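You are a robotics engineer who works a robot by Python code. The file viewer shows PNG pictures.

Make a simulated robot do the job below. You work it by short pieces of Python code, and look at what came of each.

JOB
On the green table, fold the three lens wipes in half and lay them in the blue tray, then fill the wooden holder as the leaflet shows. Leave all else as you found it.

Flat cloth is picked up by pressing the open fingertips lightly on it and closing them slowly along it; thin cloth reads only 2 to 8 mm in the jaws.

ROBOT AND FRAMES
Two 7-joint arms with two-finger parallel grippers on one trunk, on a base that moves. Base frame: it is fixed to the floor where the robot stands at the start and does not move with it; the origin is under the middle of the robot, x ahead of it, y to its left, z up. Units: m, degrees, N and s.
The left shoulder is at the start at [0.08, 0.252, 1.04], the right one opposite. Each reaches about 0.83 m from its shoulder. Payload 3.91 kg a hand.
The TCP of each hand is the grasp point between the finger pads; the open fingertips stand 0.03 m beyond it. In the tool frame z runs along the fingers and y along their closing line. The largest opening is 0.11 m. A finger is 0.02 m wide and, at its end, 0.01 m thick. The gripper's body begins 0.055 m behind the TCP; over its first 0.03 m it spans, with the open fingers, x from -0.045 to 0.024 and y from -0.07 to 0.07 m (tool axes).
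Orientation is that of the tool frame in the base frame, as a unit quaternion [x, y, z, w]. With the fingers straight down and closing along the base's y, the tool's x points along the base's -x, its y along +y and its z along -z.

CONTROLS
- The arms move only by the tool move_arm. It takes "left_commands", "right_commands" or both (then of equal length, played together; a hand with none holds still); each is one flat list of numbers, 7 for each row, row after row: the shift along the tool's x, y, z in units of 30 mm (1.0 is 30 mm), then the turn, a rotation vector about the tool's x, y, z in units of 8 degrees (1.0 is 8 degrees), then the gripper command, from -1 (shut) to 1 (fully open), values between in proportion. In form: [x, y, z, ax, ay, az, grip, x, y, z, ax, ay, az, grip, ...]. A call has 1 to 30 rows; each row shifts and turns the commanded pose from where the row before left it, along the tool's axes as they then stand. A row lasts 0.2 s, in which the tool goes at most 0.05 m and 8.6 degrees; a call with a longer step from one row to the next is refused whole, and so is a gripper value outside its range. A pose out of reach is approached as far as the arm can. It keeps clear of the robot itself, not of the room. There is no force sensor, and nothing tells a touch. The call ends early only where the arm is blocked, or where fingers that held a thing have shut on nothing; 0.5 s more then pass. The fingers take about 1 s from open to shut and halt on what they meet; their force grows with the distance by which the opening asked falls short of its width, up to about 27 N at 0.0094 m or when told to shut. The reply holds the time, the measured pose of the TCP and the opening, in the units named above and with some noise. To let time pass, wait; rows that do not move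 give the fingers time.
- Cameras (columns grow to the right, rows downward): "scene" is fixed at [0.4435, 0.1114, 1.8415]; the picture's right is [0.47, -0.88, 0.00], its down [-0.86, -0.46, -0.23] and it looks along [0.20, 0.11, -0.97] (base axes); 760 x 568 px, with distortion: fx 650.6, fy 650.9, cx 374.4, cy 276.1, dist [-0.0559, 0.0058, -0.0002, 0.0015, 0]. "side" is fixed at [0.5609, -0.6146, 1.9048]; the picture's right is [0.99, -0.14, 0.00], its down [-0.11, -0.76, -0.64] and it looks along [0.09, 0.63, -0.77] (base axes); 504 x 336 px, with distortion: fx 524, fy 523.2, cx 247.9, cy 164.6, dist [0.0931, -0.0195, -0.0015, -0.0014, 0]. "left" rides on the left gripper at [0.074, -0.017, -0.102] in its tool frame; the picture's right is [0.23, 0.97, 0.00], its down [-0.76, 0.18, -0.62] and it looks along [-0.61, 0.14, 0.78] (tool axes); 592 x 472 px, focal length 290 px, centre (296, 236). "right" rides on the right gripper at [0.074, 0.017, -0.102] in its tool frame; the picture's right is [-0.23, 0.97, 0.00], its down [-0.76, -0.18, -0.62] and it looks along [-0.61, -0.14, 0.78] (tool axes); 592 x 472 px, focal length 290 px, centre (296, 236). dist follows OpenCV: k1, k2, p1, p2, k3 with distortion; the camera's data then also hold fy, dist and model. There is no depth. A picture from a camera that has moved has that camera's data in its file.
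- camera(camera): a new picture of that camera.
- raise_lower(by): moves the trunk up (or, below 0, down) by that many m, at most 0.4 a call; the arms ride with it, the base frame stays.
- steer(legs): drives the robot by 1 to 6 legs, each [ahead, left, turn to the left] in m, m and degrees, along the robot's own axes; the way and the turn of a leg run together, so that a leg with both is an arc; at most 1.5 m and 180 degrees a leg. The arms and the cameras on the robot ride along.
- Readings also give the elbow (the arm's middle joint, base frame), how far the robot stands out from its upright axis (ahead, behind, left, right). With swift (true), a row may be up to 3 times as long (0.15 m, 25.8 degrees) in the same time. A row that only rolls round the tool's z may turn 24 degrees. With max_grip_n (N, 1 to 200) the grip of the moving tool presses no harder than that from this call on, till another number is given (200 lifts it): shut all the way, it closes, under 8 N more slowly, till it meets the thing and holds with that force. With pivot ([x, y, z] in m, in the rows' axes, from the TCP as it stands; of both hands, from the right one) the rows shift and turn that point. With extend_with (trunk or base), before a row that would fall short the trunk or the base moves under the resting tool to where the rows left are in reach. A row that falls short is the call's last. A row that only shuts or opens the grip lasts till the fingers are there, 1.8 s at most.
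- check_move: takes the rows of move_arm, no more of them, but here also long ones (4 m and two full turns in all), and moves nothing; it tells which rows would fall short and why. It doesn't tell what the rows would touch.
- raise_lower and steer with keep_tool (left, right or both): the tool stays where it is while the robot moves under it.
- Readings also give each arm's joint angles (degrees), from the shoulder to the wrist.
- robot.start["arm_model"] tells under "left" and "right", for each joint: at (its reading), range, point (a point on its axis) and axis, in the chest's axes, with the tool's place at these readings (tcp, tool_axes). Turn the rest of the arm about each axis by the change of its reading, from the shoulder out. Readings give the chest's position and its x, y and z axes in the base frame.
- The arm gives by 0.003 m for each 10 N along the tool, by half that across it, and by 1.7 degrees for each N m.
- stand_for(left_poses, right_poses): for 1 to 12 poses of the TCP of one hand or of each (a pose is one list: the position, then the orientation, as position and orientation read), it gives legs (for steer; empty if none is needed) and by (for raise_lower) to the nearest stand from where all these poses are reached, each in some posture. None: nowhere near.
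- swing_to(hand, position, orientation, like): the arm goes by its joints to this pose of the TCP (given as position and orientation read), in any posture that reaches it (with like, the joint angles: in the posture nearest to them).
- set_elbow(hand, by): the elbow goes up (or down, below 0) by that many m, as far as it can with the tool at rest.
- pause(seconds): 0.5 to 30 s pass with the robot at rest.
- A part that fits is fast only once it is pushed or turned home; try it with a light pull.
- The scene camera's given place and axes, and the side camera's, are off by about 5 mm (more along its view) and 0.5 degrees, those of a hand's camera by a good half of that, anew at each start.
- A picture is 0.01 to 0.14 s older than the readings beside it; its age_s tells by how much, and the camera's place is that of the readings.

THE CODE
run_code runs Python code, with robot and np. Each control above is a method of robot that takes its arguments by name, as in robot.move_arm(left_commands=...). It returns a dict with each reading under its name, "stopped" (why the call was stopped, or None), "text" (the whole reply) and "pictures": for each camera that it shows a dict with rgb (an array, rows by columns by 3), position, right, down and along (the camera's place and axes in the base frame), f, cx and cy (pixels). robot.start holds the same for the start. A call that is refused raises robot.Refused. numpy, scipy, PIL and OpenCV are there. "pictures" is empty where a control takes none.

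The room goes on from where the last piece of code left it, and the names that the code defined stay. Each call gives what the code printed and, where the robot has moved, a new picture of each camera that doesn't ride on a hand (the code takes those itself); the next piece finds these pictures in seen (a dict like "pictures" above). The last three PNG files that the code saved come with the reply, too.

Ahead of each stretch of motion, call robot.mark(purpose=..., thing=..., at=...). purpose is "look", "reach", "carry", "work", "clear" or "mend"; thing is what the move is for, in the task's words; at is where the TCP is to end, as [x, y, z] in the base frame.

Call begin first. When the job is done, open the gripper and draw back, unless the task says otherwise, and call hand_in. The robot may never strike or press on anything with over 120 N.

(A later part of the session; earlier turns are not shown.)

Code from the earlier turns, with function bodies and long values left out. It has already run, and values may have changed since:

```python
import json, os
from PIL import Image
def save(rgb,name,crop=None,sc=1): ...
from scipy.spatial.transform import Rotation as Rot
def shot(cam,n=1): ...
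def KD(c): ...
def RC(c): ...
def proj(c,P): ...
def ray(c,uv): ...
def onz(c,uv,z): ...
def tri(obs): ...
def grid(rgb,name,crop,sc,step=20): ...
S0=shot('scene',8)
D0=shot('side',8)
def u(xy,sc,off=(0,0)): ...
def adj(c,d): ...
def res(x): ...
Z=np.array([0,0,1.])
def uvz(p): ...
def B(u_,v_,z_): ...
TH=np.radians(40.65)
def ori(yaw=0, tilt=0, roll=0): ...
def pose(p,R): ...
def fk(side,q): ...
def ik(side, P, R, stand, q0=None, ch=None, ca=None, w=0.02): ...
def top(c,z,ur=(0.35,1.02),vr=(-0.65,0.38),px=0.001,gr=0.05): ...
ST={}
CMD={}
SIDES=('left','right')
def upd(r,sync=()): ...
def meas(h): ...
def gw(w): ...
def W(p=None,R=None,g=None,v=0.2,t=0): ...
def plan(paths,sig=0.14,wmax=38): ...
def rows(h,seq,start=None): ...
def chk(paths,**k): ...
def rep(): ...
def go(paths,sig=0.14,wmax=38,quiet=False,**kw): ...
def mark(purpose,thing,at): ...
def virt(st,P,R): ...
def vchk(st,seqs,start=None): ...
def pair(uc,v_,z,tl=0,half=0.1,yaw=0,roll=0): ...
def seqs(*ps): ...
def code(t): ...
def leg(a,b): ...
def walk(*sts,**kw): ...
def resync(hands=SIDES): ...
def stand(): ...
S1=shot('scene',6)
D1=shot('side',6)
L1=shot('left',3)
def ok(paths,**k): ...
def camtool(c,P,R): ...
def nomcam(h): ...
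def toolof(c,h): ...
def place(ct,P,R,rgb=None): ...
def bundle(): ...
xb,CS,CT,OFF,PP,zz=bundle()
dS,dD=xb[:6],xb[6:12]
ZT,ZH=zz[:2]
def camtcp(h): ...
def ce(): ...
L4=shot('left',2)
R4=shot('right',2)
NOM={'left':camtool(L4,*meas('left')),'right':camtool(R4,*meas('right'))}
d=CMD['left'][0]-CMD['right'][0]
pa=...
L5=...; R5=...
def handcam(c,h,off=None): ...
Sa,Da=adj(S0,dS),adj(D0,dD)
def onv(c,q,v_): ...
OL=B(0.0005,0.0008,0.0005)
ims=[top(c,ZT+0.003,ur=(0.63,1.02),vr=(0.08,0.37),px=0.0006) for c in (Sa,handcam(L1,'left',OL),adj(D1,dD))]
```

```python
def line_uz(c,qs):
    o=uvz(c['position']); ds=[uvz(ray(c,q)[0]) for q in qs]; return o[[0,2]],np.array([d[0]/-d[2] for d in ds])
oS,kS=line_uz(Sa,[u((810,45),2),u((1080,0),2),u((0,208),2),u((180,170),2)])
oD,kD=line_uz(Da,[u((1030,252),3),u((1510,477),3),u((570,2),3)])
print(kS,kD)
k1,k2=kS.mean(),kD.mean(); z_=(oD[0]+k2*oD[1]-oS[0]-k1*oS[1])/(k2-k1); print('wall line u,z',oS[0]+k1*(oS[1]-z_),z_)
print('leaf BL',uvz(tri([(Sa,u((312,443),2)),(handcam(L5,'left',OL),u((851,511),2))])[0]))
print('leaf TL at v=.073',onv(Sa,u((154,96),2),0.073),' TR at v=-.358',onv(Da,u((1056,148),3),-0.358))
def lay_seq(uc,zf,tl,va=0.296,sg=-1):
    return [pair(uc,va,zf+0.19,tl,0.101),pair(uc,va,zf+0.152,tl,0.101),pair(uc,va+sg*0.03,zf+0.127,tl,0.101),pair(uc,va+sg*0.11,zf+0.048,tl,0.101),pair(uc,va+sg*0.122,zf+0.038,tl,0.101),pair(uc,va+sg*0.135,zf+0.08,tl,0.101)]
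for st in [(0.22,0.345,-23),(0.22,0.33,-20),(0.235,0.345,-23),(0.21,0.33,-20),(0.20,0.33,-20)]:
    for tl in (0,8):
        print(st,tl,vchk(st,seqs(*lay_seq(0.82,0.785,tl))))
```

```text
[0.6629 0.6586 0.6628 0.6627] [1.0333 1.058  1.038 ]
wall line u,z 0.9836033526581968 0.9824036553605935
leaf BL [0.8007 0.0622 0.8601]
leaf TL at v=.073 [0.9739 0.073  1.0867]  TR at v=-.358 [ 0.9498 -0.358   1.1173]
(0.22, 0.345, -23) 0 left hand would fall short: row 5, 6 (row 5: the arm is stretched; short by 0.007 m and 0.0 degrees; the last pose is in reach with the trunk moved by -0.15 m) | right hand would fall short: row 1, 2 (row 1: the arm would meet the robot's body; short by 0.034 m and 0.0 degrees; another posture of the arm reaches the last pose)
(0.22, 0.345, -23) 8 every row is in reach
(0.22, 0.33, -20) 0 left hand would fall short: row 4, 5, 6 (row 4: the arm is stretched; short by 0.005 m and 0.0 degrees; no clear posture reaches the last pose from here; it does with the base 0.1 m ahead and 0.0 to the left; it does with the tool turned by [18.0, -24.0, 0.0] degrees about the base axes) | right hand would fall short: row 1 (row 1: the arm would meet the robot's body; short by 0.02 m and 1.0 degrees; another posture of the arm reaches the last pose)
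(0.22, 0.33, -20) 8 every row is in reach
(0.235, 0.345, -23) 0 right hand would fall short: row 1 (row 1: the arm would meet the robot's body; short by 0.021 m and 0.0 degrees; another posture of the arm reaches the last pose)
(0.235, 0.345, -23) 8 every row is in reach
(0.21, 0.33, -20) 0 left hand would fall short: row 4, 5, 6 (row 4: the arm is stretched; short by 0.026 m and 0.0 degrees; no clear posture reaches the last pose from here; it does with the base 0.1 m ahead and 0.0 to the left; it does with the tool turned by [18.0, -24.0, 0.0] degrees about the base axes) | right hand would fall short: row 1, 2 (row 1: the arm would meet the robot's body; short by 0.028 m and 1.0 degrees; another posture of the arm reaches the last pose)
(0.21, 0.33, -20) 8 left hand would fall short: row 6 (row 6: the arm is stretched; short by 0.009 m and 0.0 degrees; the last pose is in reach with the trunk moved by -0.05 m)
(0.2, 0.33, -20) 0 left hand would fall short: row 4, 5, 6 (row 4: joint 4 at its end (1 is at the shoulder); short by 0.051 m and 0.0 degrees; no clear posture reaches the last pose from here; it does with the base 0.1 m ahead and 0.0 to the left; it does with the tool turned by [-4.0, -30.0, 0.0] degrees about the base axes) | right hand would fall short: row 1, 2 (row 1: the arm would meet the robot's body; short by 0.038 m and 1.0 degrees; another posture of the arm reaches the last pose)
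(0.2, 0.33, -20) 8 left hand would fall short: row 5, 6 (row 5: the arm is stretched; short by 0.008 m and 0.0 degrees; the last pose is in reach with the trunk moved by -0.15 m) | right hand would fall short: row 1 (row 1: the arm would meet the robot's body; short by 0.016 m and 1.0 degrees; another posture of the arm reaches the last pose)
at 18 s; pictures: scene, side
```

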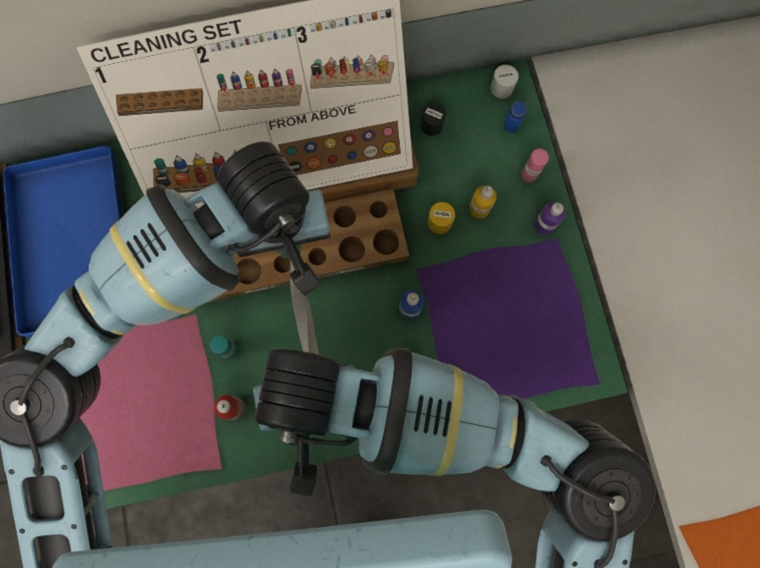

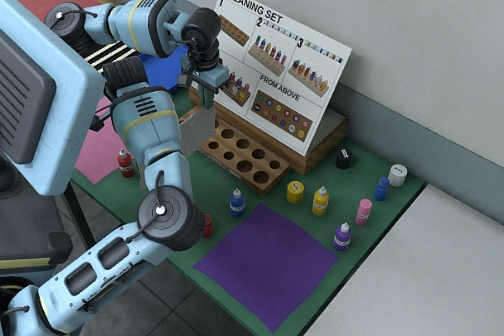

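```python
REL={h:CMD[h] for h in SIDES}
mark('carry','grey lens wipe',B(0.842,0.24,1.04))
r=walk((0.135,0.04,-22.9),(0.135,0.29,-22.9),(0.225,0.34,-22))
L6=shot('left',2); R6=shot('right',2); save(L6['rgb'],'b.png',(0,0,592,330),2); save(R6['rgb'],'c.png',(0,0,592,330),2)
```

```text
legs [[ 0.05   0.115 -0.007]
 [-0.097  0.23   0.   ]
 [ 0.064  0.081  0.9  ]] stopped in leg 2: the robot was blocked (the scanner: something stands in the base's way); the commanded pose is now the measured one
left [0.7513 0.0954 1.0403] err mm [0. 0. 0.] rot [0. 0. 0.] w 0.0027 [147.9, 20.5, -99.5, 65.7, -68.9, 98.8, -112.1] elb [0.61 0.36 1.17]
right [0.5497 0.102  1.0397] err mm [0. 0. 0.] rot [0. 0. 0.] w 0.0023 [142.7, 0.4, -79.2, 86.7, -70.9, 101.2, -112.8] elb [ 0.41 -0.16  1.16]
t 25.3 stand [  0.1305   0.197  -23.0232] chest [0.0326, 0.2562, 1.0545]
at 25 s; pictures: scene, side, b.png, c.png
```

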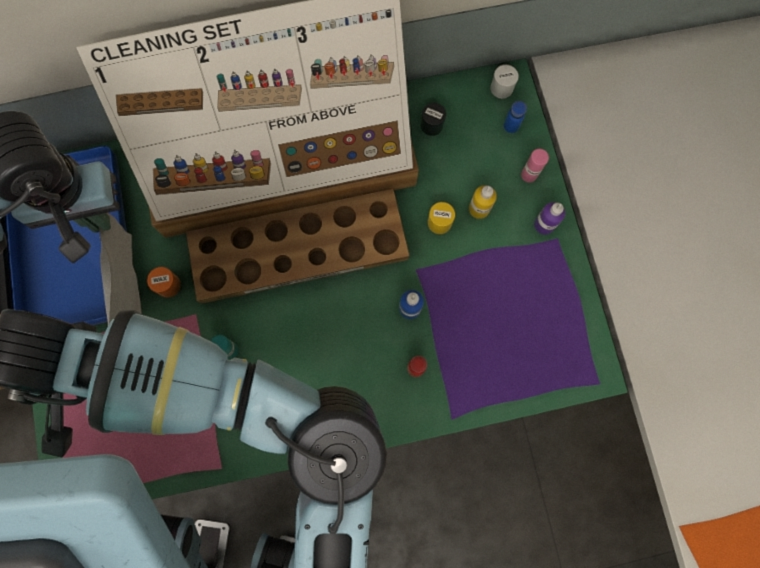

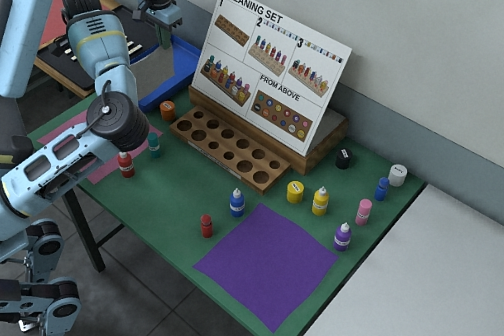

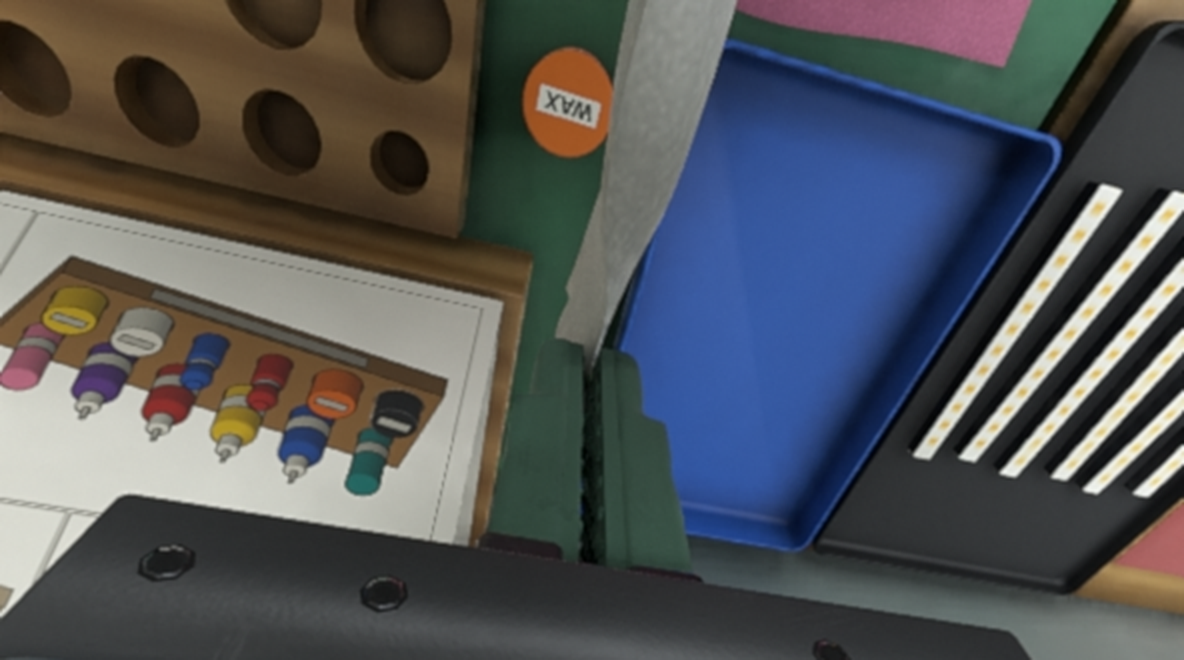

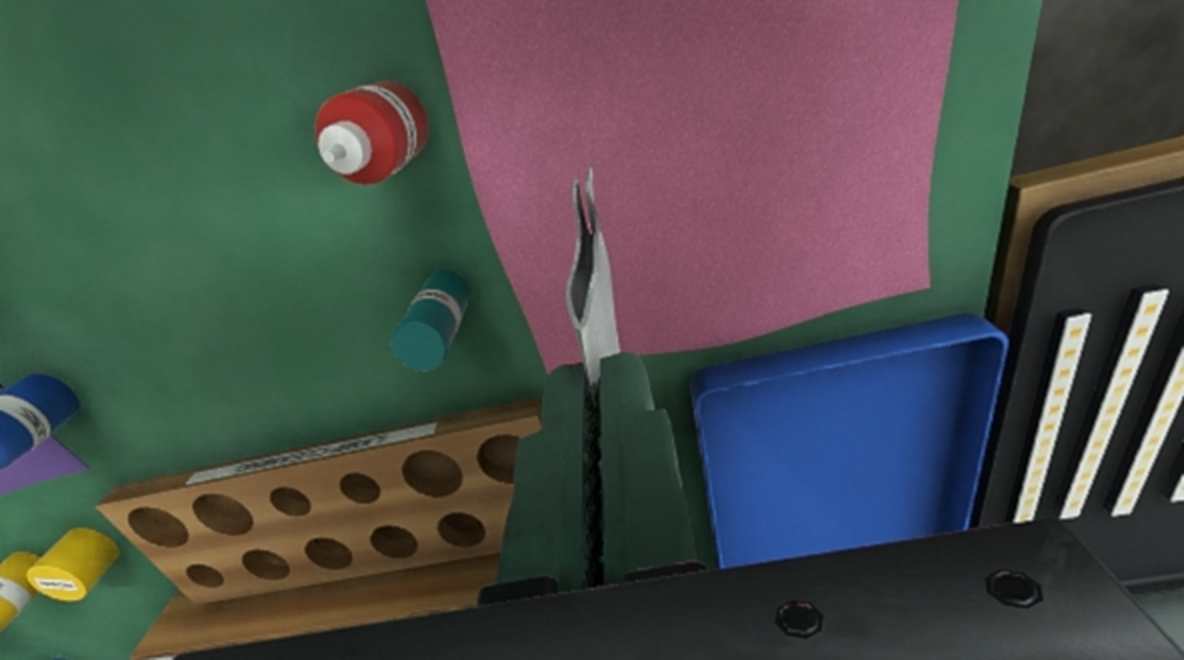

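```python
print(r['text'])
S6=shot('scene',6); D6=shot('side',6)
gm=lambda a:(255*(a/255.)**0.55).astype(np.uint8)
save(gm(D6['rgb']),'a.png',(0,0,200,336),4.5)
save(gm(S6['rgb']),'b.png',(0,330,400,568),3.5)
save(gm(R6['rgb']),'c.png',(400,0,592,280),4)
```

```text
time: 25.3
left_position: [0.5079, 0.5618, 1.0403]
left_orientation: [-0.346, 0.938, 0.0, 0.0]
left_width: 0.0027
left_joint angles: [147.9, 20.5, -99.5, 65.7, -68.9, 98.8, -112.1]
left_elbow: [0.2269, 0.6751, 1.1719]
right_position: [0.3506, 0.4355, 1.0397]
right_orientation: [-0.346, 0.938, 0.001, 0.001]
right_width: 0.0023
right_joint angles: [142.7, 0.4, -79.2, 86.7, -70.9, 101.2, -112.8]
right_elbow: [0.4141, 0.141, 1.1588]
trunk travel left (down, up): [-0.305, 0.209]
robot x, y, heading: [-0.0293, 0.2345, 17.7]
stands out: [0.66, 0.32, 0.42, 0.31]
chest position: [0.0326, 0.2562, 1.0545]
chest axes: [[0.7961, 0.2529, -0.5498], [-0.3028, 0.953, 0.0], [0.524, 0.1665, 0.8353]]
stopped in leg 2: the robot was blocked (the scanner: something stands in the base's way); the commanded pose is now the measured one
at 25 s; pictures: a.png, b.png, c.png
```

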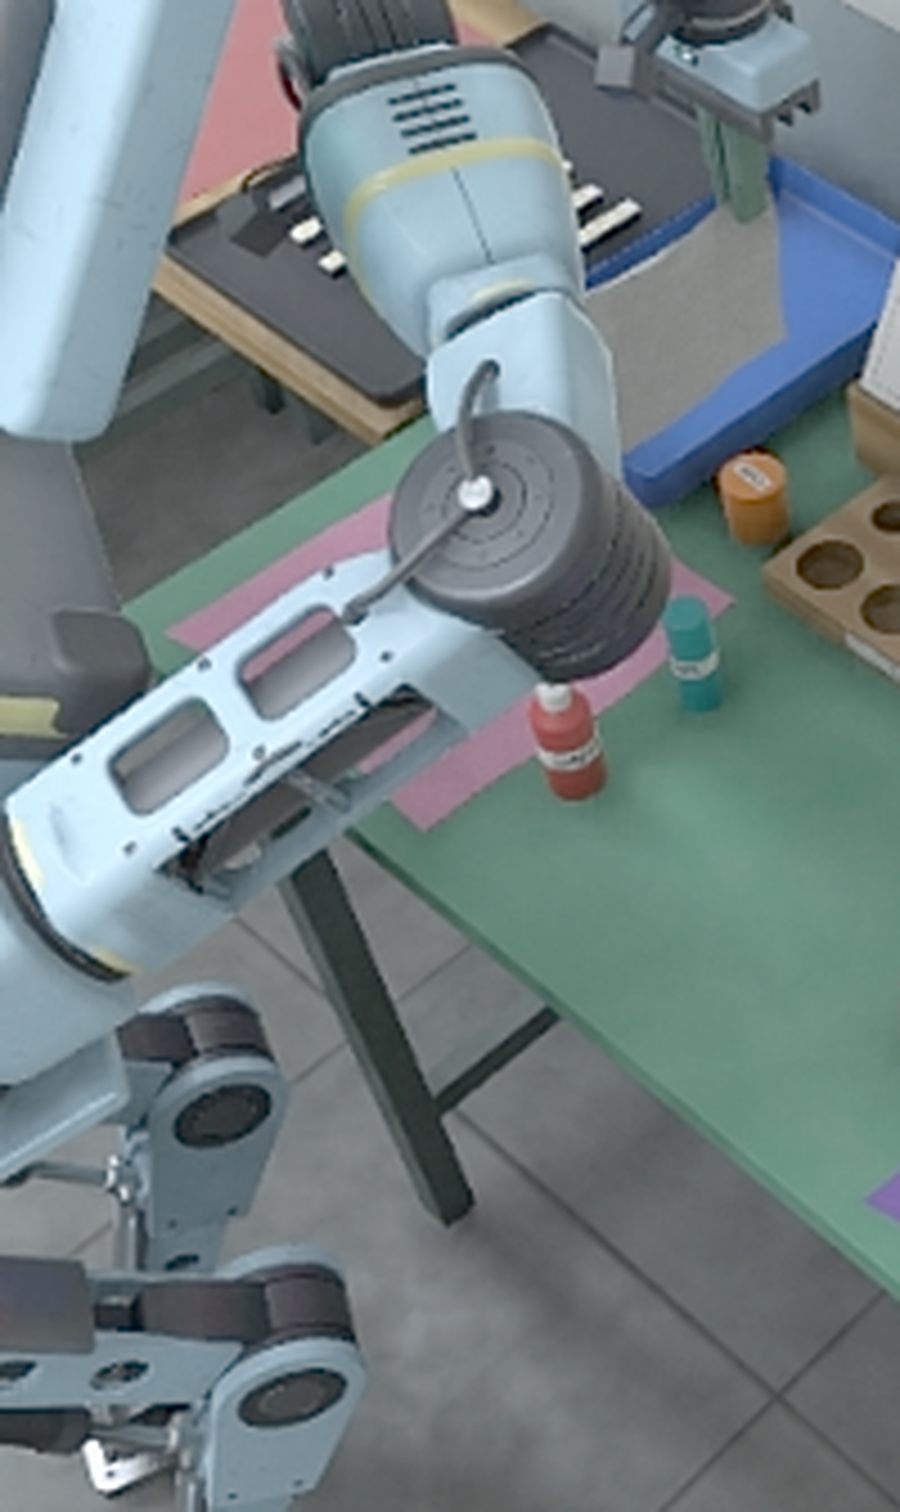

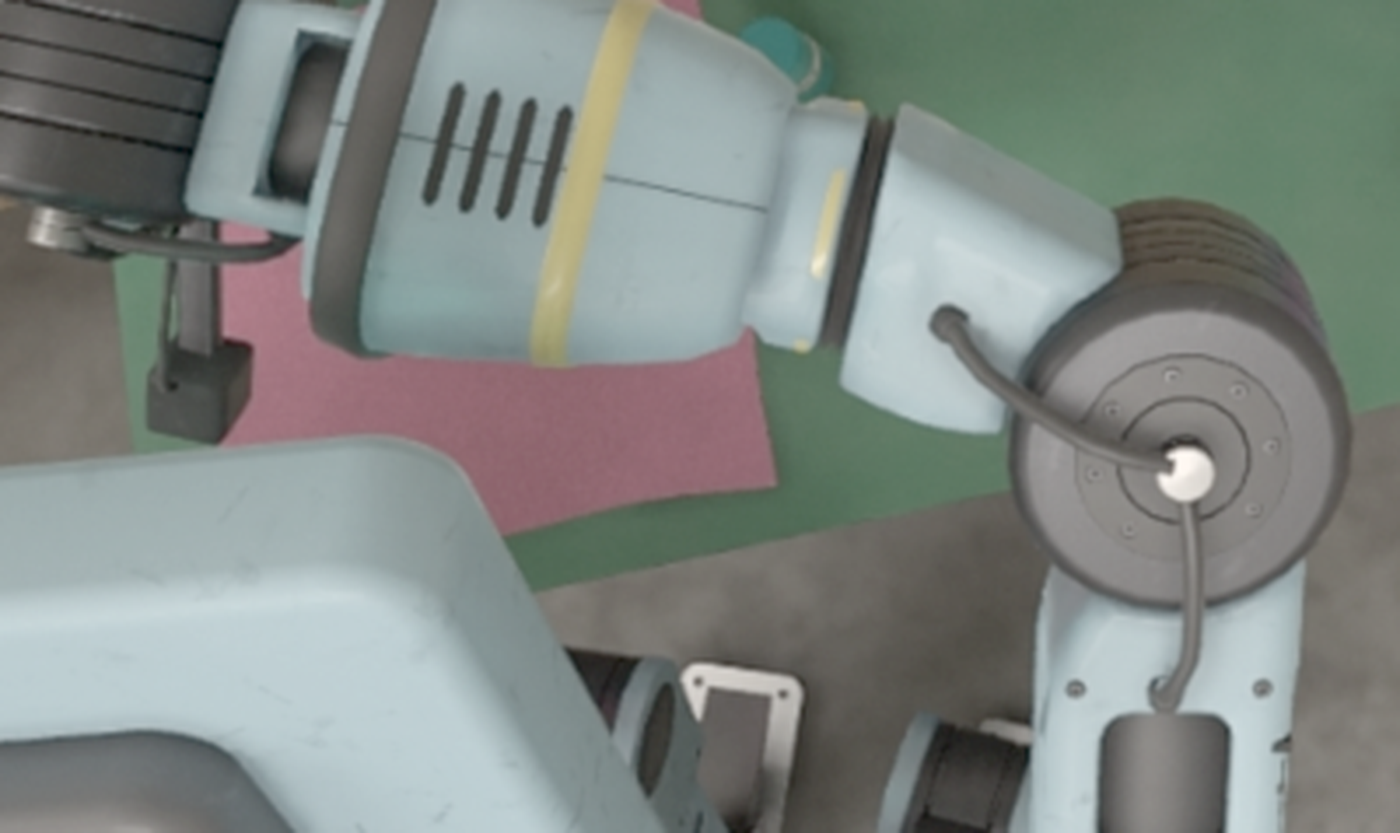

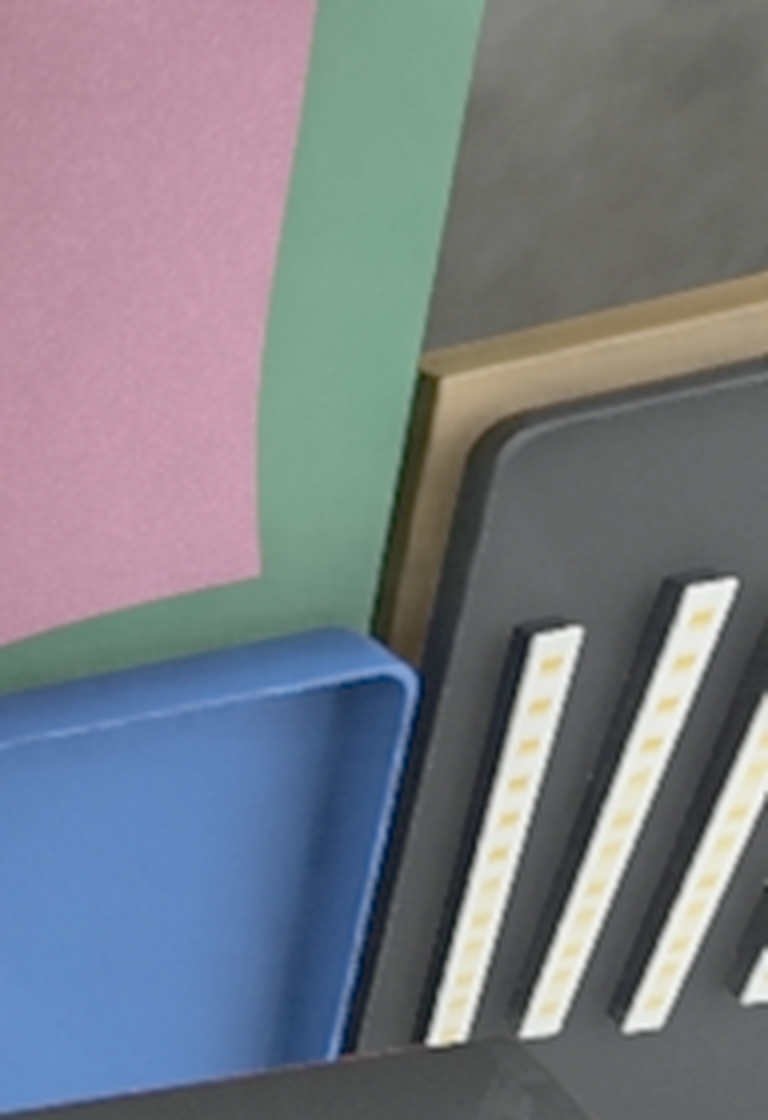

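```python
print(sorted(os.listdir('pics'))[:60])
print('R knee',uvz(tri([(Sa,u((975,760),3.5,(0,330))),(Da,u((300,1285),4.5))])[0]))
print('L knee',uvz(tri([(Sa,u((600,690),3.5,(0,330))),(Da,u((218,1020),4.5))])[0]))
print('L toe',uvz(onz(Sa,u((690,665),3.5,(0,330)),0.03)),uvz(onz(Sa,u((802,680),3.5,(0,330)),0.03)))
print('leg',[uvz(onz(Da,u(q,4.5),0)) for q in((448,1226),(474,1210),(420,1195))])
for z in (0,0.2,0.4): print(z,uvz(onz(Sa,(135,565),z)),uvz(onz(Sa,(5,410),z)))
A=Image.fromarray(gm(S0['rgb'])).crop((0,380,220,568)).resize((880,752),Image.BICUBIC)
Bb=Image.fromarray(gm(S1['rgb'])).crop((0,340,160,568)).resize((640,912),Image.BICUBIC)
im=Image.new('RGB',(1520,912)); im.paste(A,(0,0)); im.paste(Bb,(880,0)); im.save('a.png')
ims=[top(dict(c,rgb=gm(c['rgb'])),0.0,ur=(-0.3,0.9),vr=(-0.1,0.9),px=0.0025,gr=0.2) for c in (Sa,adj(S1,dS),adj(S6,dS),Da,adj(D1,dD),adj(D6,dD))]
Image.fromarray(np.vstack([np.hstack(ims[:3]),np.hstack(ims[3:])])).save('b.png')
```

```text
['000_left.json', '000_left.png', '000_right.json', '000_right.png', '000_scene.json', '000_scene.png', '000_side.json', '000_side.png', '001_scene.json', '001_scene.png', '001_side.json', '001_side.png', '002_left.json', '002_left.png', '003_scene.json', '003_scene.png', '004_scene.json', '004_scene.png', '005_scene.json', '005_scene.png', '006_scene.json', '006_scene.png', '007_scene.json', '007_scene.png', '008_scene.json', '008_scene.png', '009_scene.json', '009_scene.png', '010_scene.json', '010_scene.png', '011_side.json', '011_side.png', '012_side.json', '012_side.png', '013_side.json', '013_side.png', '014_side.json', '014_side.png', '015_side.json', '015_side.png', '016_side.json', '016_side.png', '017_side.json', '017_side.png', '018_side.json', '018_side.png', '019_left.json', '019_left.png', '020_left.json',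 '020_left.png', '021_left.json', '021_left.png', '022_left.json', '022_left.png', '023_right.json', '023_right.png', '024_right.json', '024_right.png', '025_right.json', '025_right.png']
R knee [0.2261 0.026  0.4926]
L knee [0.3082 0.2211 0.5113]
L toe [0.2797 0.3003 0.03  ] [0.2516 0.2185 0.03  ]
leg [array([0.4092, 0.2792, 0.    ]), array([ 0.434 ,  0.2744, -0.    ]), array([0.4126, 0.3225, 0.    ])]
0 [0.1959 0.4917 0.    ] [ 0.6776  0.7989 -0.    ]
0.2 [0.2198 0.416  0.2   ] [0.6492 0.6899 0.2   ]
0.4 [0.2437 0.3403 0.4   ] [0.6207 0.5808 0.4   ]
at 25 s; pictures: a.png, b.png
```

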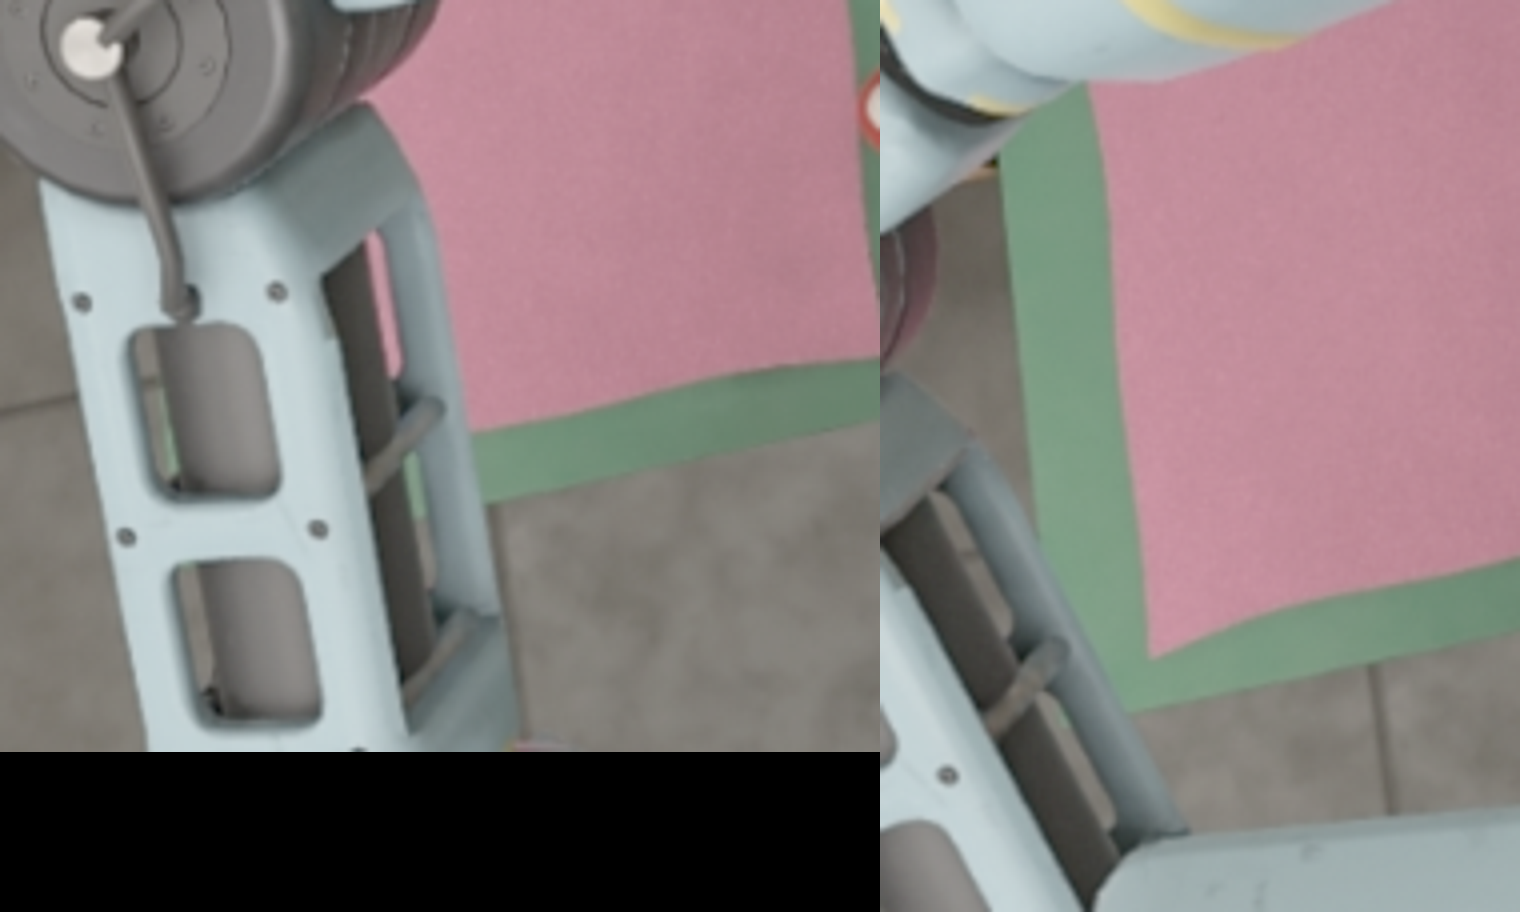

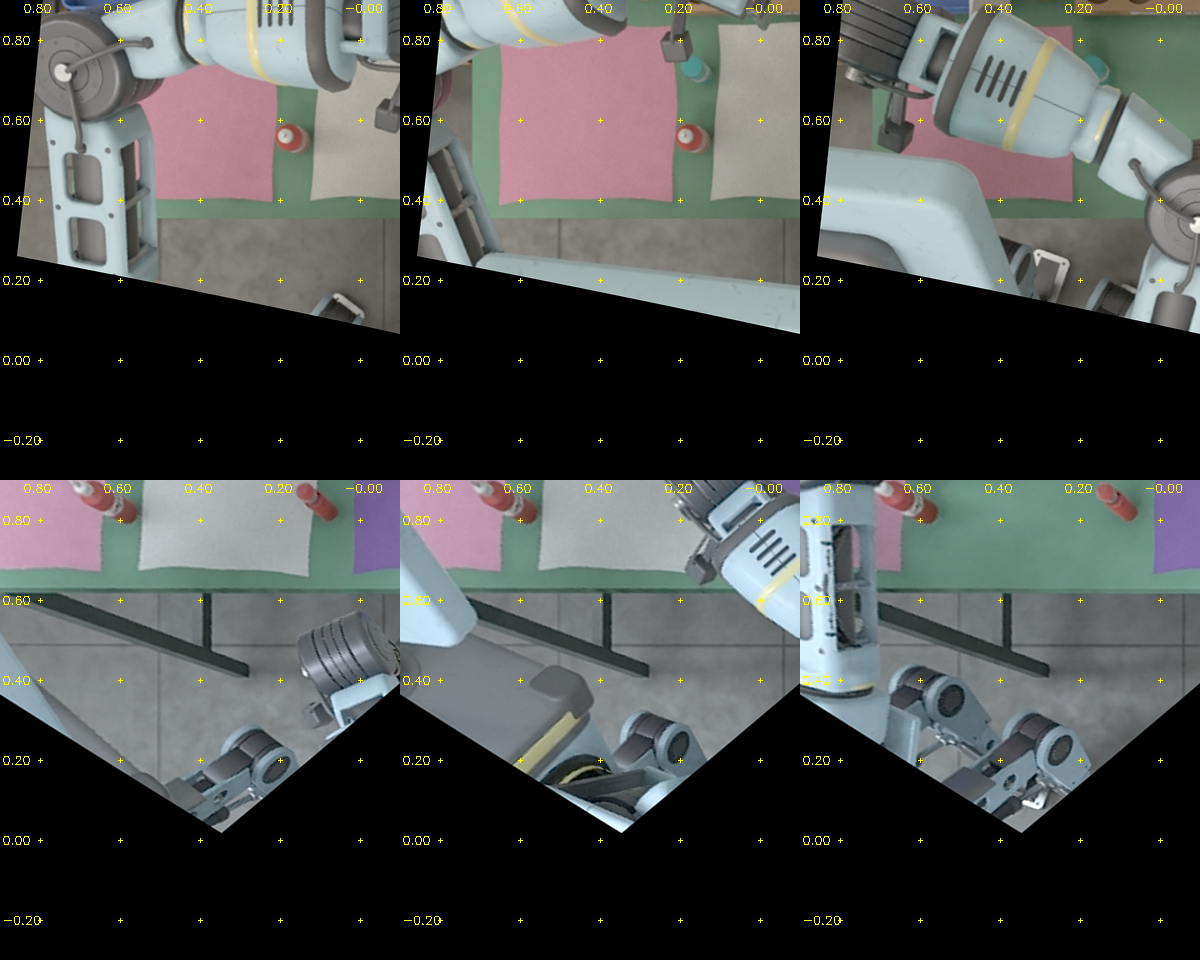

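```python
print('wood legs',[uvz(onz(Da,u(q,4.5),0)) for q in((272,412),(315,442),(165,375))])
def clear_leg(st,front=0.21,half=0.15,back=0.32):
    a=np.radians(st[2]); out=[]
    for p in [(0.409,0.278),(0.409,0.322),(0.435,0.322),(0.435,0.278)]:
        d=np.array(p)-st[:2]; f=d@[np.cos(a),np.sin(a)]; l=d@[-np.sin(a),np.cos(a)]
        out.append(np.hypot(max(f-front,-back-f,0),max(abs(l)-half,0)))
    return min(out)
print('now',clear_leg(stand()))
def tpair(uc,v_,z,tl,half=0.101):
    # z: TCP height of the untilted hand; tilt about the fingertips
    R=ori(0,tl); return {h:(B(uc+sg*half,v_,z-0.03)-R.apply([0,0,0.03]),R) for h,sg in(('left',1),('right',-1))}
def lay_seq(uc,zf,tl,va=0.296,sg=-1):
    return [tpair(uc,va,zf+0.19,tl),tpair(uc,va,zf+0.152,tl),tpair(uc,va+sg*0.03,zf+0.127,tl),tpair(uc,va+sg*0.11,zf+0.048,tl),tpair(uc,va+sg*0.122,zf+0.038,tl),tpair(uc,va+sg*0.135,zf+0.08,tl)]
vbs=np.arange(0.44,0.75,0.04)
for dl in (-36,-44,-52):
    print('delta',dl,vbs.round(2))
    for ub in (0.2,0.24,0.28,0.32,0.36,0.40):
        o=[]
        for vb in vbs:
            c=clear_leg(np.array([ub,vb,dl]))
            o.append('%3d'%(c*1000)+(code(vchk((ub,vb,dl),seqs(*lay_seq(0.822,0.785,12)))) if c>0.05 else '---'))
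        print(ub,' '.join(o))
```

```text
wood legs [array([0.953 , 1.2695, 0.    ]), array([0.9542, 1.1919, 0.    ]), array([0.91  , 1.4129, 0.    ])]
now 0.03650586573084131
delta -36 [0.44 0.48 0.52 0.56 0.6  0.64 0.68 0.72]
0.2  28---  51L r  75L r  98L r 122L r 146LRr 170LRr 199LRr
0.24   0---  19---  43---  66L r  90L r 113L r 142LRr 176LRr
0.28   0---   0---  10---  34---  57L r  87L r 122L r 160LRr
0.32   0---   0---   0---   1---  33---  73L r 113L b 153LRr
0.36   0---   0---   0---   0---  33---  73L b 113L b 153L b
0.4   0---   0---   0---  21---  54L b  86L b 122L b 160L b
delta -44 [0.44 0.48 0.52 0.56 0.6  0.64 0.68 0.72]
0.2  22---  50 Rb  77LRb 105LRb 133LRb 161LRr 189LRr 216LRr
0.24   0---  21---  49---  76L r 104L r 132LRr 160LRr 188LRr
0.28   0---   0---  20---  48---  75L r 103L r 132LRr 165LRr
0.32   0---   0---   0---  19---  47---  76L r 112L r 150LRr
0.36   0---   0---   0---   0---  24---  64L r 104L r 144LRr
0.4   0---   0---   0---   0---  26---  65L b 104L r 144LRr
delta -52 [0.44 0.48 0.52 0.56 0.6  0.64 0.68 0.72]
0.2  11---  43---  74 Rb 106LRb 137LRb 169LRb 200LRb 232LRb
0.24   0---  18---  50 Rb  81 Rb 113LRb 144LRb 176LRb 207LRr
0.28   0---   0---  25---  56 Rb  88 .  120LRr 151LRr 183LRr
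0.32   0---   0---   0---  32---  63 .   95L r 126LRr 160LRr
0.36   0---   0---   0---   7---  39---  71 .  107LRr 145LRr
0.4   0---   0---   0---   0---  20---  60 .  100L r 140LRr
at 25 s; pictures: scene, side
```

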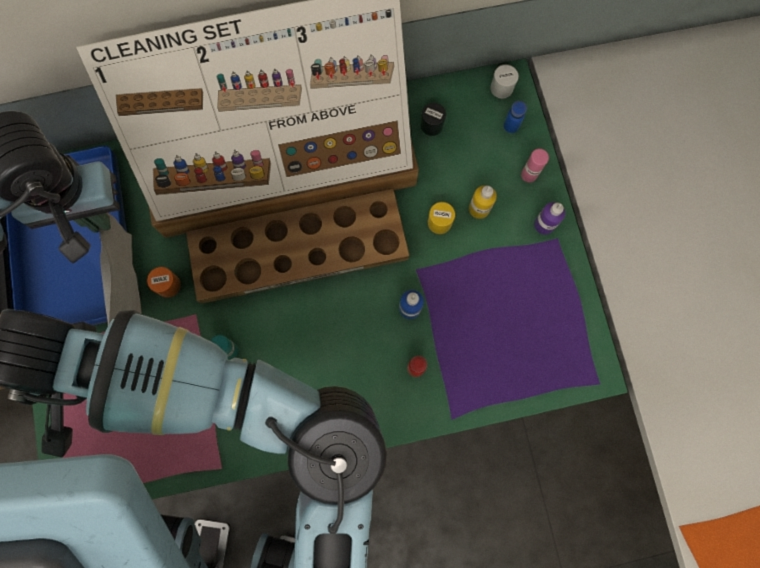

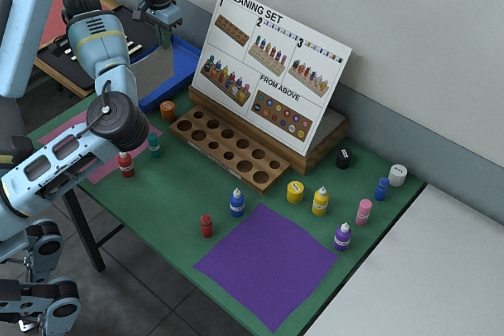

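```python
vbs=np.arange(0.60,0.73,0.02)
for dl in (-54,-60):
    print('delta',dl,vbs.round(2))
    for ub in (0.30,0.33,0.36,0.39,0.42):
        o=[]
        for vb in vbs:
            c=clear_leg(np.array([ub,vb,dl]))
            o.append('%3d'%(c*1000)+(code(vchk((ub,vb,dl),seqs(*lay_seq(0.822,0.785,10)))) if c>0.05 else '---'))
        print(ub,' '.join(o))
def simwalk(sts):
    a=stand(); c0=stand()
    for b in sts:
        l=leg(a,b)
        for f in np.linspace(0.2,1,5):
            th=np.radians(l[2]*f); M=np.eye(2) if abs(th)<1e-4 else np.array([[np.sin(th),-(1-np.cos(th))],[1-np.cos(th),np.sin(th)]])/th
            h=np.radians(a[2]); d=np.array([[np.cos(h),-np.sin(h)],[np.sin(h),np.cos(h)]])@M@(np.array(l[:2])*f)
            st=np.array([a[0]+d[0],a[1]+d[1],a[2]+l[2]*f]); Rz=Rot.from_rotvec(Z*np.radians(st[2]-c0[2]))
            print(st.round(2),'rect %.3f circ %.3f'%(clear_leg(st),min(np.hypot(st[0]-0.409,st[1]-y) for y in(0.278,0.3,0.322))),[uvz(B(st[0],st[1],0)+Rz.apply(CMD[h_][0]-B(c0[0],c0[1],0)))[:2].round(2) for h_ in SIDES])
        a=np.array(b)
simwalk([(0.095,0.37,-28),(0.17,0.57,-42),(0.36,0.65,-56)])
```

```text
delta -54 [0.6  0.62 0.64 0.66 0.68 0.7  0.72]
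0.3  78 .   95 Rr 111LRr 127LRr 143LRr 159LRr 176LRr
0.33  61 .   77 .   93 Rr 109LRr 126LRr 142LRr 159LRr
0.36  43---  59 .   76 .   92 Rr 110LRr 128LRr 147LRr
0.39  26---  43---  62 .   81 .  101LRr 121LRr 140LRr
0.42  23---  41---  61 .   80 .  100 .  120LRr 140LRr
delta -60 [0.6  0.62 0.64 0.66 0.68 0.7  0.72]
0.3  85 Rb 102 Rb 119 Rb 137 Rb 154LRb 171LRb 189LRb
0.33  70 Rb  87 Rr 104 Rr 122 Rr 139LRr 156LRr 174LRr
0.36  55 .   72 .   89 Rr 107 Rr 124 Rr 141LRr 159LRr
0.39  40---  57 .   74 .   92 Rr 110 Rr 128 Rr 147LRr
0.42  25---  43---  62 .   82 Rr 102 Rr 121 Rr 141LRr
[  0.12   0.23 -24.02] rect 0.034 circ 0.291 [array([0.74, 0.12]), array([0.54, 0.13])]
[  0.11   0.27 -25.01] rect 0.042 circ 0.295 [array([0.73, 0.14]), array([0.53, 0.16])]
[  0.11   0.3  -26.01] rect 0.052 circ 0.302 [array([0.72, 0.17]), array([0.52, 0.18])]
[  0.1    0.34 -27.  ] rect 0.070 circ 0.308 [array([0.71, 0.19]), array([0.51, 0.21])]
[  0.09   0.37 -28.  ] rect 0.090 circ 0.318 [array([0.7 , 0.21]), array([0.5 , 0.24])]
[  0.11   0.41 -30.8 ] rect 0.096 circ 0.316 [array([0.71, 0.23]), array([0.51, 0.26])]
[  0.12   0.45 -33.6 ] rect 0.103 circ 0.318 [array([0.71, 0.24]), array([0.51, 0.28])]
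[  0.13   0.49 -36.4 ] rect 0.112 circ 0.323 [array([0.71, 0.25]), array([0.52, 0.3 ])]
[  0.15   0.53 -39.2 ] rect 0.122 circ 0.332 [array([0.72, 0.26]), array([0.53, 0.32])]
[  0.17   0.57 -42.  ] rect 0.134 circ 0.344 [array([0.72, 0.27]), array([0.54, 0.34])]
[  0.21   0.59 -44.8 ] rect 0.122 circ 0.336 [array([0.75, 0.26]), array([0.56, 0.35])]
[  0.24   0.61 -47.6 ] rect 0.112 circ 0.330 [array([0.77, 0.26]), array([0.59, 0.35])]
[  0.28   0.62 -50.4 ] rect 0.104 circ 0.327 [array([0.79, 0.25]), array([0.61, 0.35])]
[  0.32   0.64 -53.2 ] rect 0.096 circ 0.328 [array([0.81, 0.24]), array([0.64, 0.34])]
[  0.36   0.65 -56.  ] rect 0.089 circ 0.332 [array([0.83, 0.23]), array([0.66, 0.34])]
at 25 s; pictures: scene, side
```

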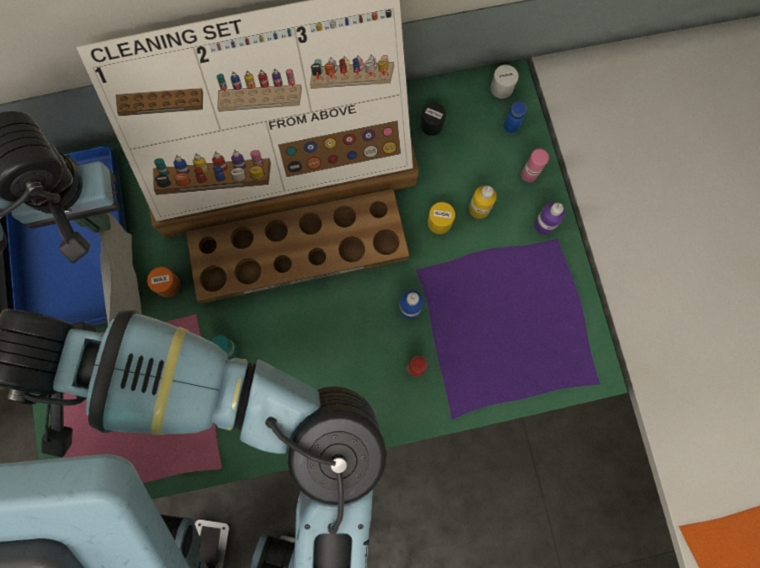

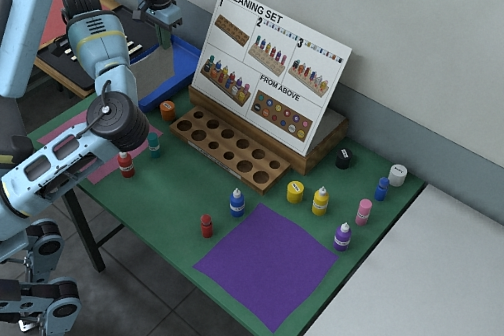

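```python
TRAYST=(0.38,0.643,-55)
mark('carry','grey lens wipe',B(0.85,0.235,1.04))
r=walk((0.075,0.33,-28),(0.17,0.57,-42),TRAYST)
L7=shot('left',2); R7=shot('right',2); save(L7['rgb'],'b.png',(0,0,592,330),2); save(R7['rgb'],'c.png',(0,0,592,330),2)
```

```text
legs [[ -0.107   0.096  -4.977]
 [ -0.06    0.252 -14.   ]
 [  0.085   0.206 -13.   ]] stopped in leg 3: the robot was blocked (the scanner: something stands in an arm's way); the commanded pose is now the measured one
left [0.8309 0.2432 1.0402] err mm [0. 0. 0.] rot [0. 0. 0.] w 0.0027 [147.9, 20.5, -99.5, 65.7, -68.9, 98.8, -112.1] elb [0.84 0.55 1.17]
right [0.6579 0.3473 1.0394] err mm [0. 0. 0.] rot [0. 0. 0.] w 0.0023 [142.7, 0.4, -79.2, 86.7, -71.0, 101.2, -112.9] elb [0.4  0.19 1.16]
t 35.2 stand [  0.3419   0.6335 -52.1981] chest [-0.0918, 0.6904, 1.0545]
at 35 s; pictures: scene, side, b.png, c.png
```

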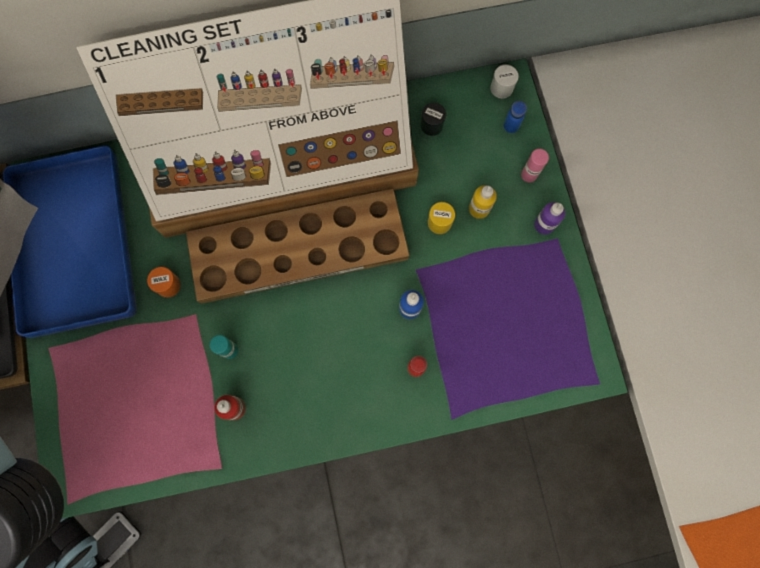

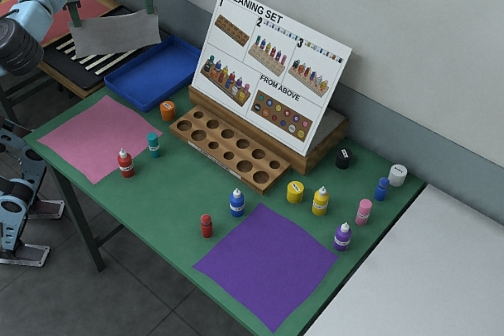

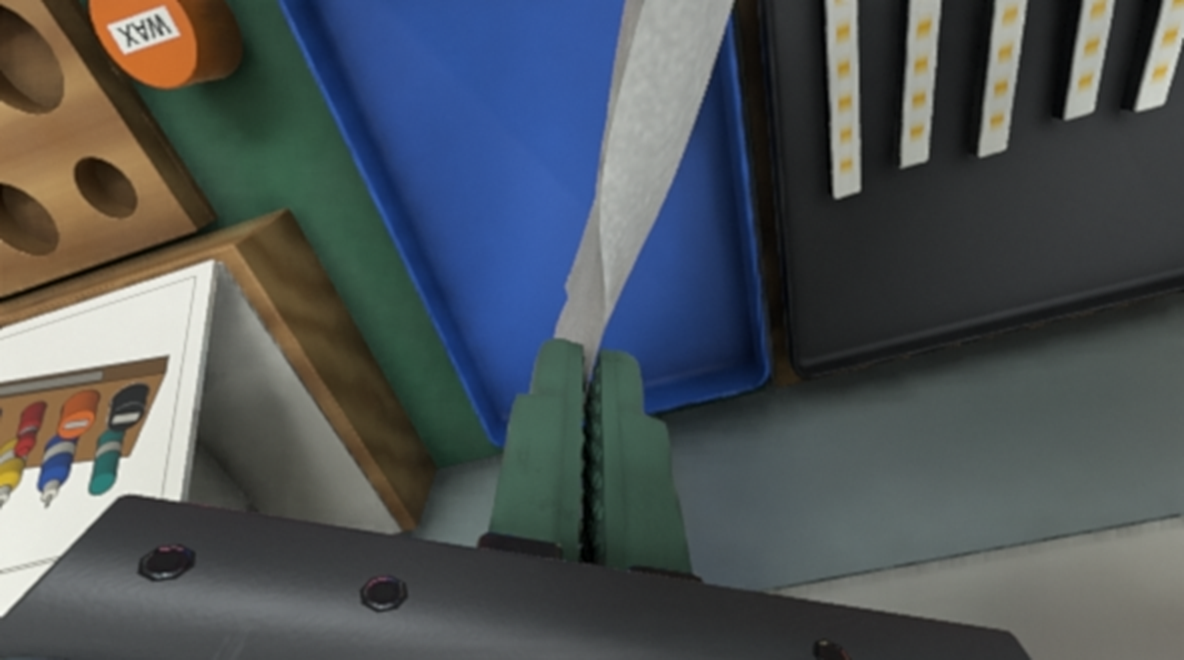

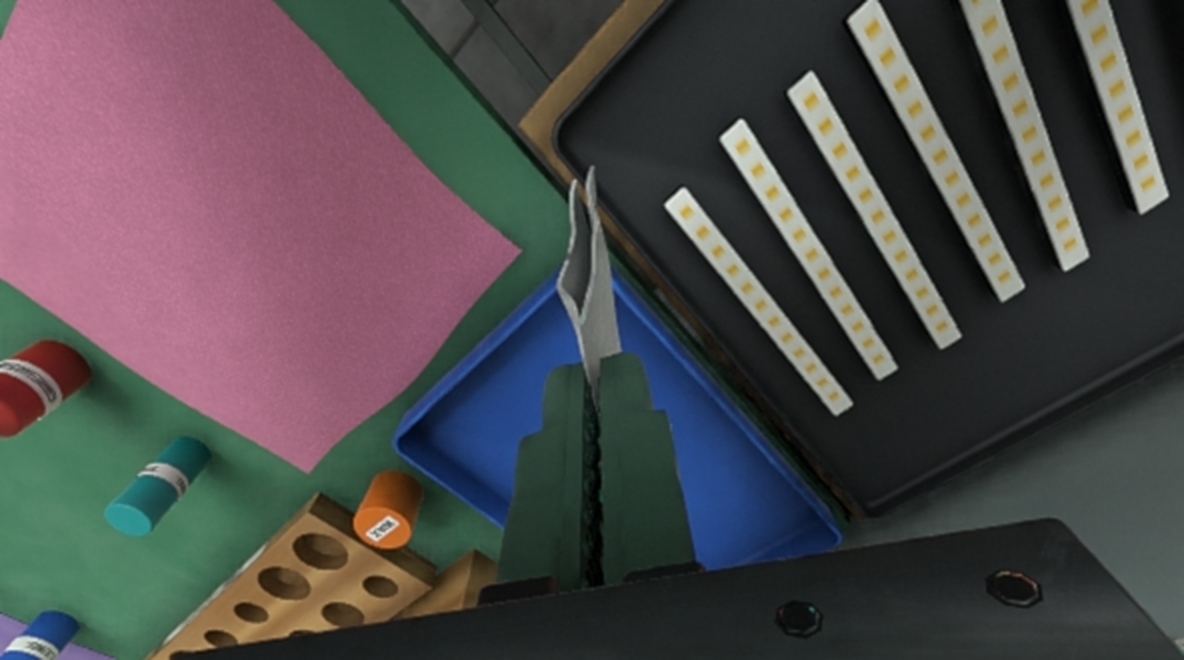

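```python
S7=shot('scene',8); D7=shot('side',8)
c7=handcam(L7,'left',OL)
o7,k7=line_uz(c7,[u((790,586),2),u((1170,517),2)]); print(k7)
k2=k7.mean(); z_=(o7[0]+k2*o7[1]-oS[0]-k1*oS[1])/(k2-k1); print('wall line u,z',oS[0]+k1*(oS[1]-z_),z_)
print('table back',uvz(onz(c7,u((445,467),2),0.781)),uvz(onz(c7,u((495,456),2),0.781)))
for q in((762,385),(500,447),(745,110),(320,85)): print('rim',uvz(onz(c7,u(q,2),0.819)))
ax=np.array(ST['chest axes']).T; st=stand()
Rb=Rot.from_rotvec(Z*(TH+np.radians(st[2]))).as_matrix(); CH=Rb.T@(np.array(ST['chest position'])-B(st[0],st[1],0)); CA=Rb.T@ax; print(CH)
for tl in (10,14):
    sq=lay_seq(0.822,0.785,tl)
    print(tl,vchk(stand(),seqs(*sq)))
    q={h:ST[h+'_joint angles'] for h in SIDES}
    for p in sq:
        for h in SIDES:
            q[h],e,pts=ik(h,*p[h],st,q[h]); print('  ',h,q[h].round(0),round(e,1),'elb',pts[3].round(3),'wr',pts[5].round(3))
save(D7['rgb'],'a.png',(0,0,240,160),6)
```

```text
[1.2822 1.2826]
wall line u,z 1.0028500113949501 0.9533196720793031
table back [1.0006 0.0764 0.781 ] [1.0015 0.1186 0.781 ]
rim [0.971  0.3192 0.819 ]
rim [0.9699 0.1404 0.819 ]
rim [0.8171 0.3268 0.819 ]
rim [0.752 0.138 0.819]
[ 0.0629 -0.0004  1.0545]
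10 every row is in reach
   left [ 147.   33. -107.   78.  -80.   91.  -85.] 0.0 elb [0.882 0.604 1.152] wr [0.885 0.296 1.162]
   right [ 135.    2.  -84.   83.  -84.   89. -150.] 0.0 elb [0.405 0.169 1.114] wr [0.683 0.296 1.162]
   left [ 144.   34. -109.   81.  -82.   87.  -84.] 0.0 elb [0.887 0.604 1.136] wr [0.885 0.296 1.124]
   right [ 132.    3.  -86.   85.  -87.   86. -149.] 0.0 elb [0.405 0.164 1.094] wr [0.683 0.296 1.124]
   left [ 140.   29. -109.   74.  -83.   85.  -85.] 0.0 elb [0.877 0.574 1.122] wr [0.885 0.266 1.099]
   right [ 129.    5.  -88.   84.  -89.   84. -153.] 0.0 elb [0.396 0.154 1.079] wr [0.683 0.266 1.099]
   left [ 128.   11. -109.   45.  -84.   80.  -95.] 0.0 elb [0.822 0.485 1.061] wr [0.885 0.186 1.02 ]
   right [ 122.    9.  -92.   75.  -93.   78. -165.] 0.0 elb [0.378 0.139 1.035] wr [0.683 0.186 1.02 ]
   left [ 126.    7. -109.   37.  -83.   79.  -98.] 0.0 elb [0.805 0.469 1.049] wr [0.885 0.174 1.01 ]
   right [ 121.    9.  -93.   73.  -93.   77. -167.] 0.0 elb [0.377 0.139 1.029] wr [0.683 0.174 1.01 ]
   left [ 128.    2. -108.   27.  -82.   84. -104.] 0.0 elb [0.781 0.451 1.062] wr [0.885 0.161 1.052]
   right [ 125.   10.  -90.   72.  -91.   80. -170.] 0.0 elb [0.375 0.137 1.05 ] wr [0.683 0.161 1.052]
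14 every row is in reach
   left [ 147.   33. -108.   81.  -83.   90.  -83.] 0.0 elb [0.881 0.604 1.155] wr [0.87  0.296 1.159]
   right [ 135.    4.  -84.   87.  -86.   86. -148.] 0.0 elb [0.395 0.16  1.112] wr [0.668 0.296 1.158]
   left [ 144.   33. -110.   83.  -86.   87.  -81.] 0.0 elb [0.886 0.604 1.139] wr [0.87  0.296 1.121]
   right [ 131.    5.  -86.   89.  -90.   83. -147.] 0.0 elb [0.395 0.155 1.092] wr [0.668 0.296 1.12 ]
   left [ 141.   28. -110.   76.  -86.   85.  -82.] 0.0 elb [0.876 0.573 1.125] wr [0.87  0.266 1.096]
   right [ 129.    7.  -88.   88.  -91.   81. -151.] 0.0 elb [0.384 0.145 1.077] wr [0.668 0.266 1.095]
   left [ 129.   12. -110.   49.  -87.   79.  -91.] 0.0 elb [0.824 0.487 1.065] wr [0.87  0.186 1.017]
   right [ 122.   12.  -92.   80.  -95.   74. -163.] 0.0 elb [0.365 0.131 1.032] wr [0.668 0.186 1.016]
   left [ 127.    8. -110.   42.  -87.   78.  -93.] 0.0 elb [0.809 0.473 1.053] wr [0.87  0.174 1.007]
   right [ 121.   12.  -92.   78.  -96.   73. -166.] 0.0 elb [0.363 0.13  1.026] wr [0.668 0.174 1.006]
   left [ 129.    4. -109.   34.  -85.   83.  -98.] 0.0 elb [0.79  0.459 1.067] wr [0.87  0.161 1.049]
   right [ 124.   12.  -90.   76.  -92.   77. -168.] 0.0 elb [0.361 0.128 1.047] wr [0.668 0.161 1.048]
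at 35 s; pictures: scene, side, a.png
```

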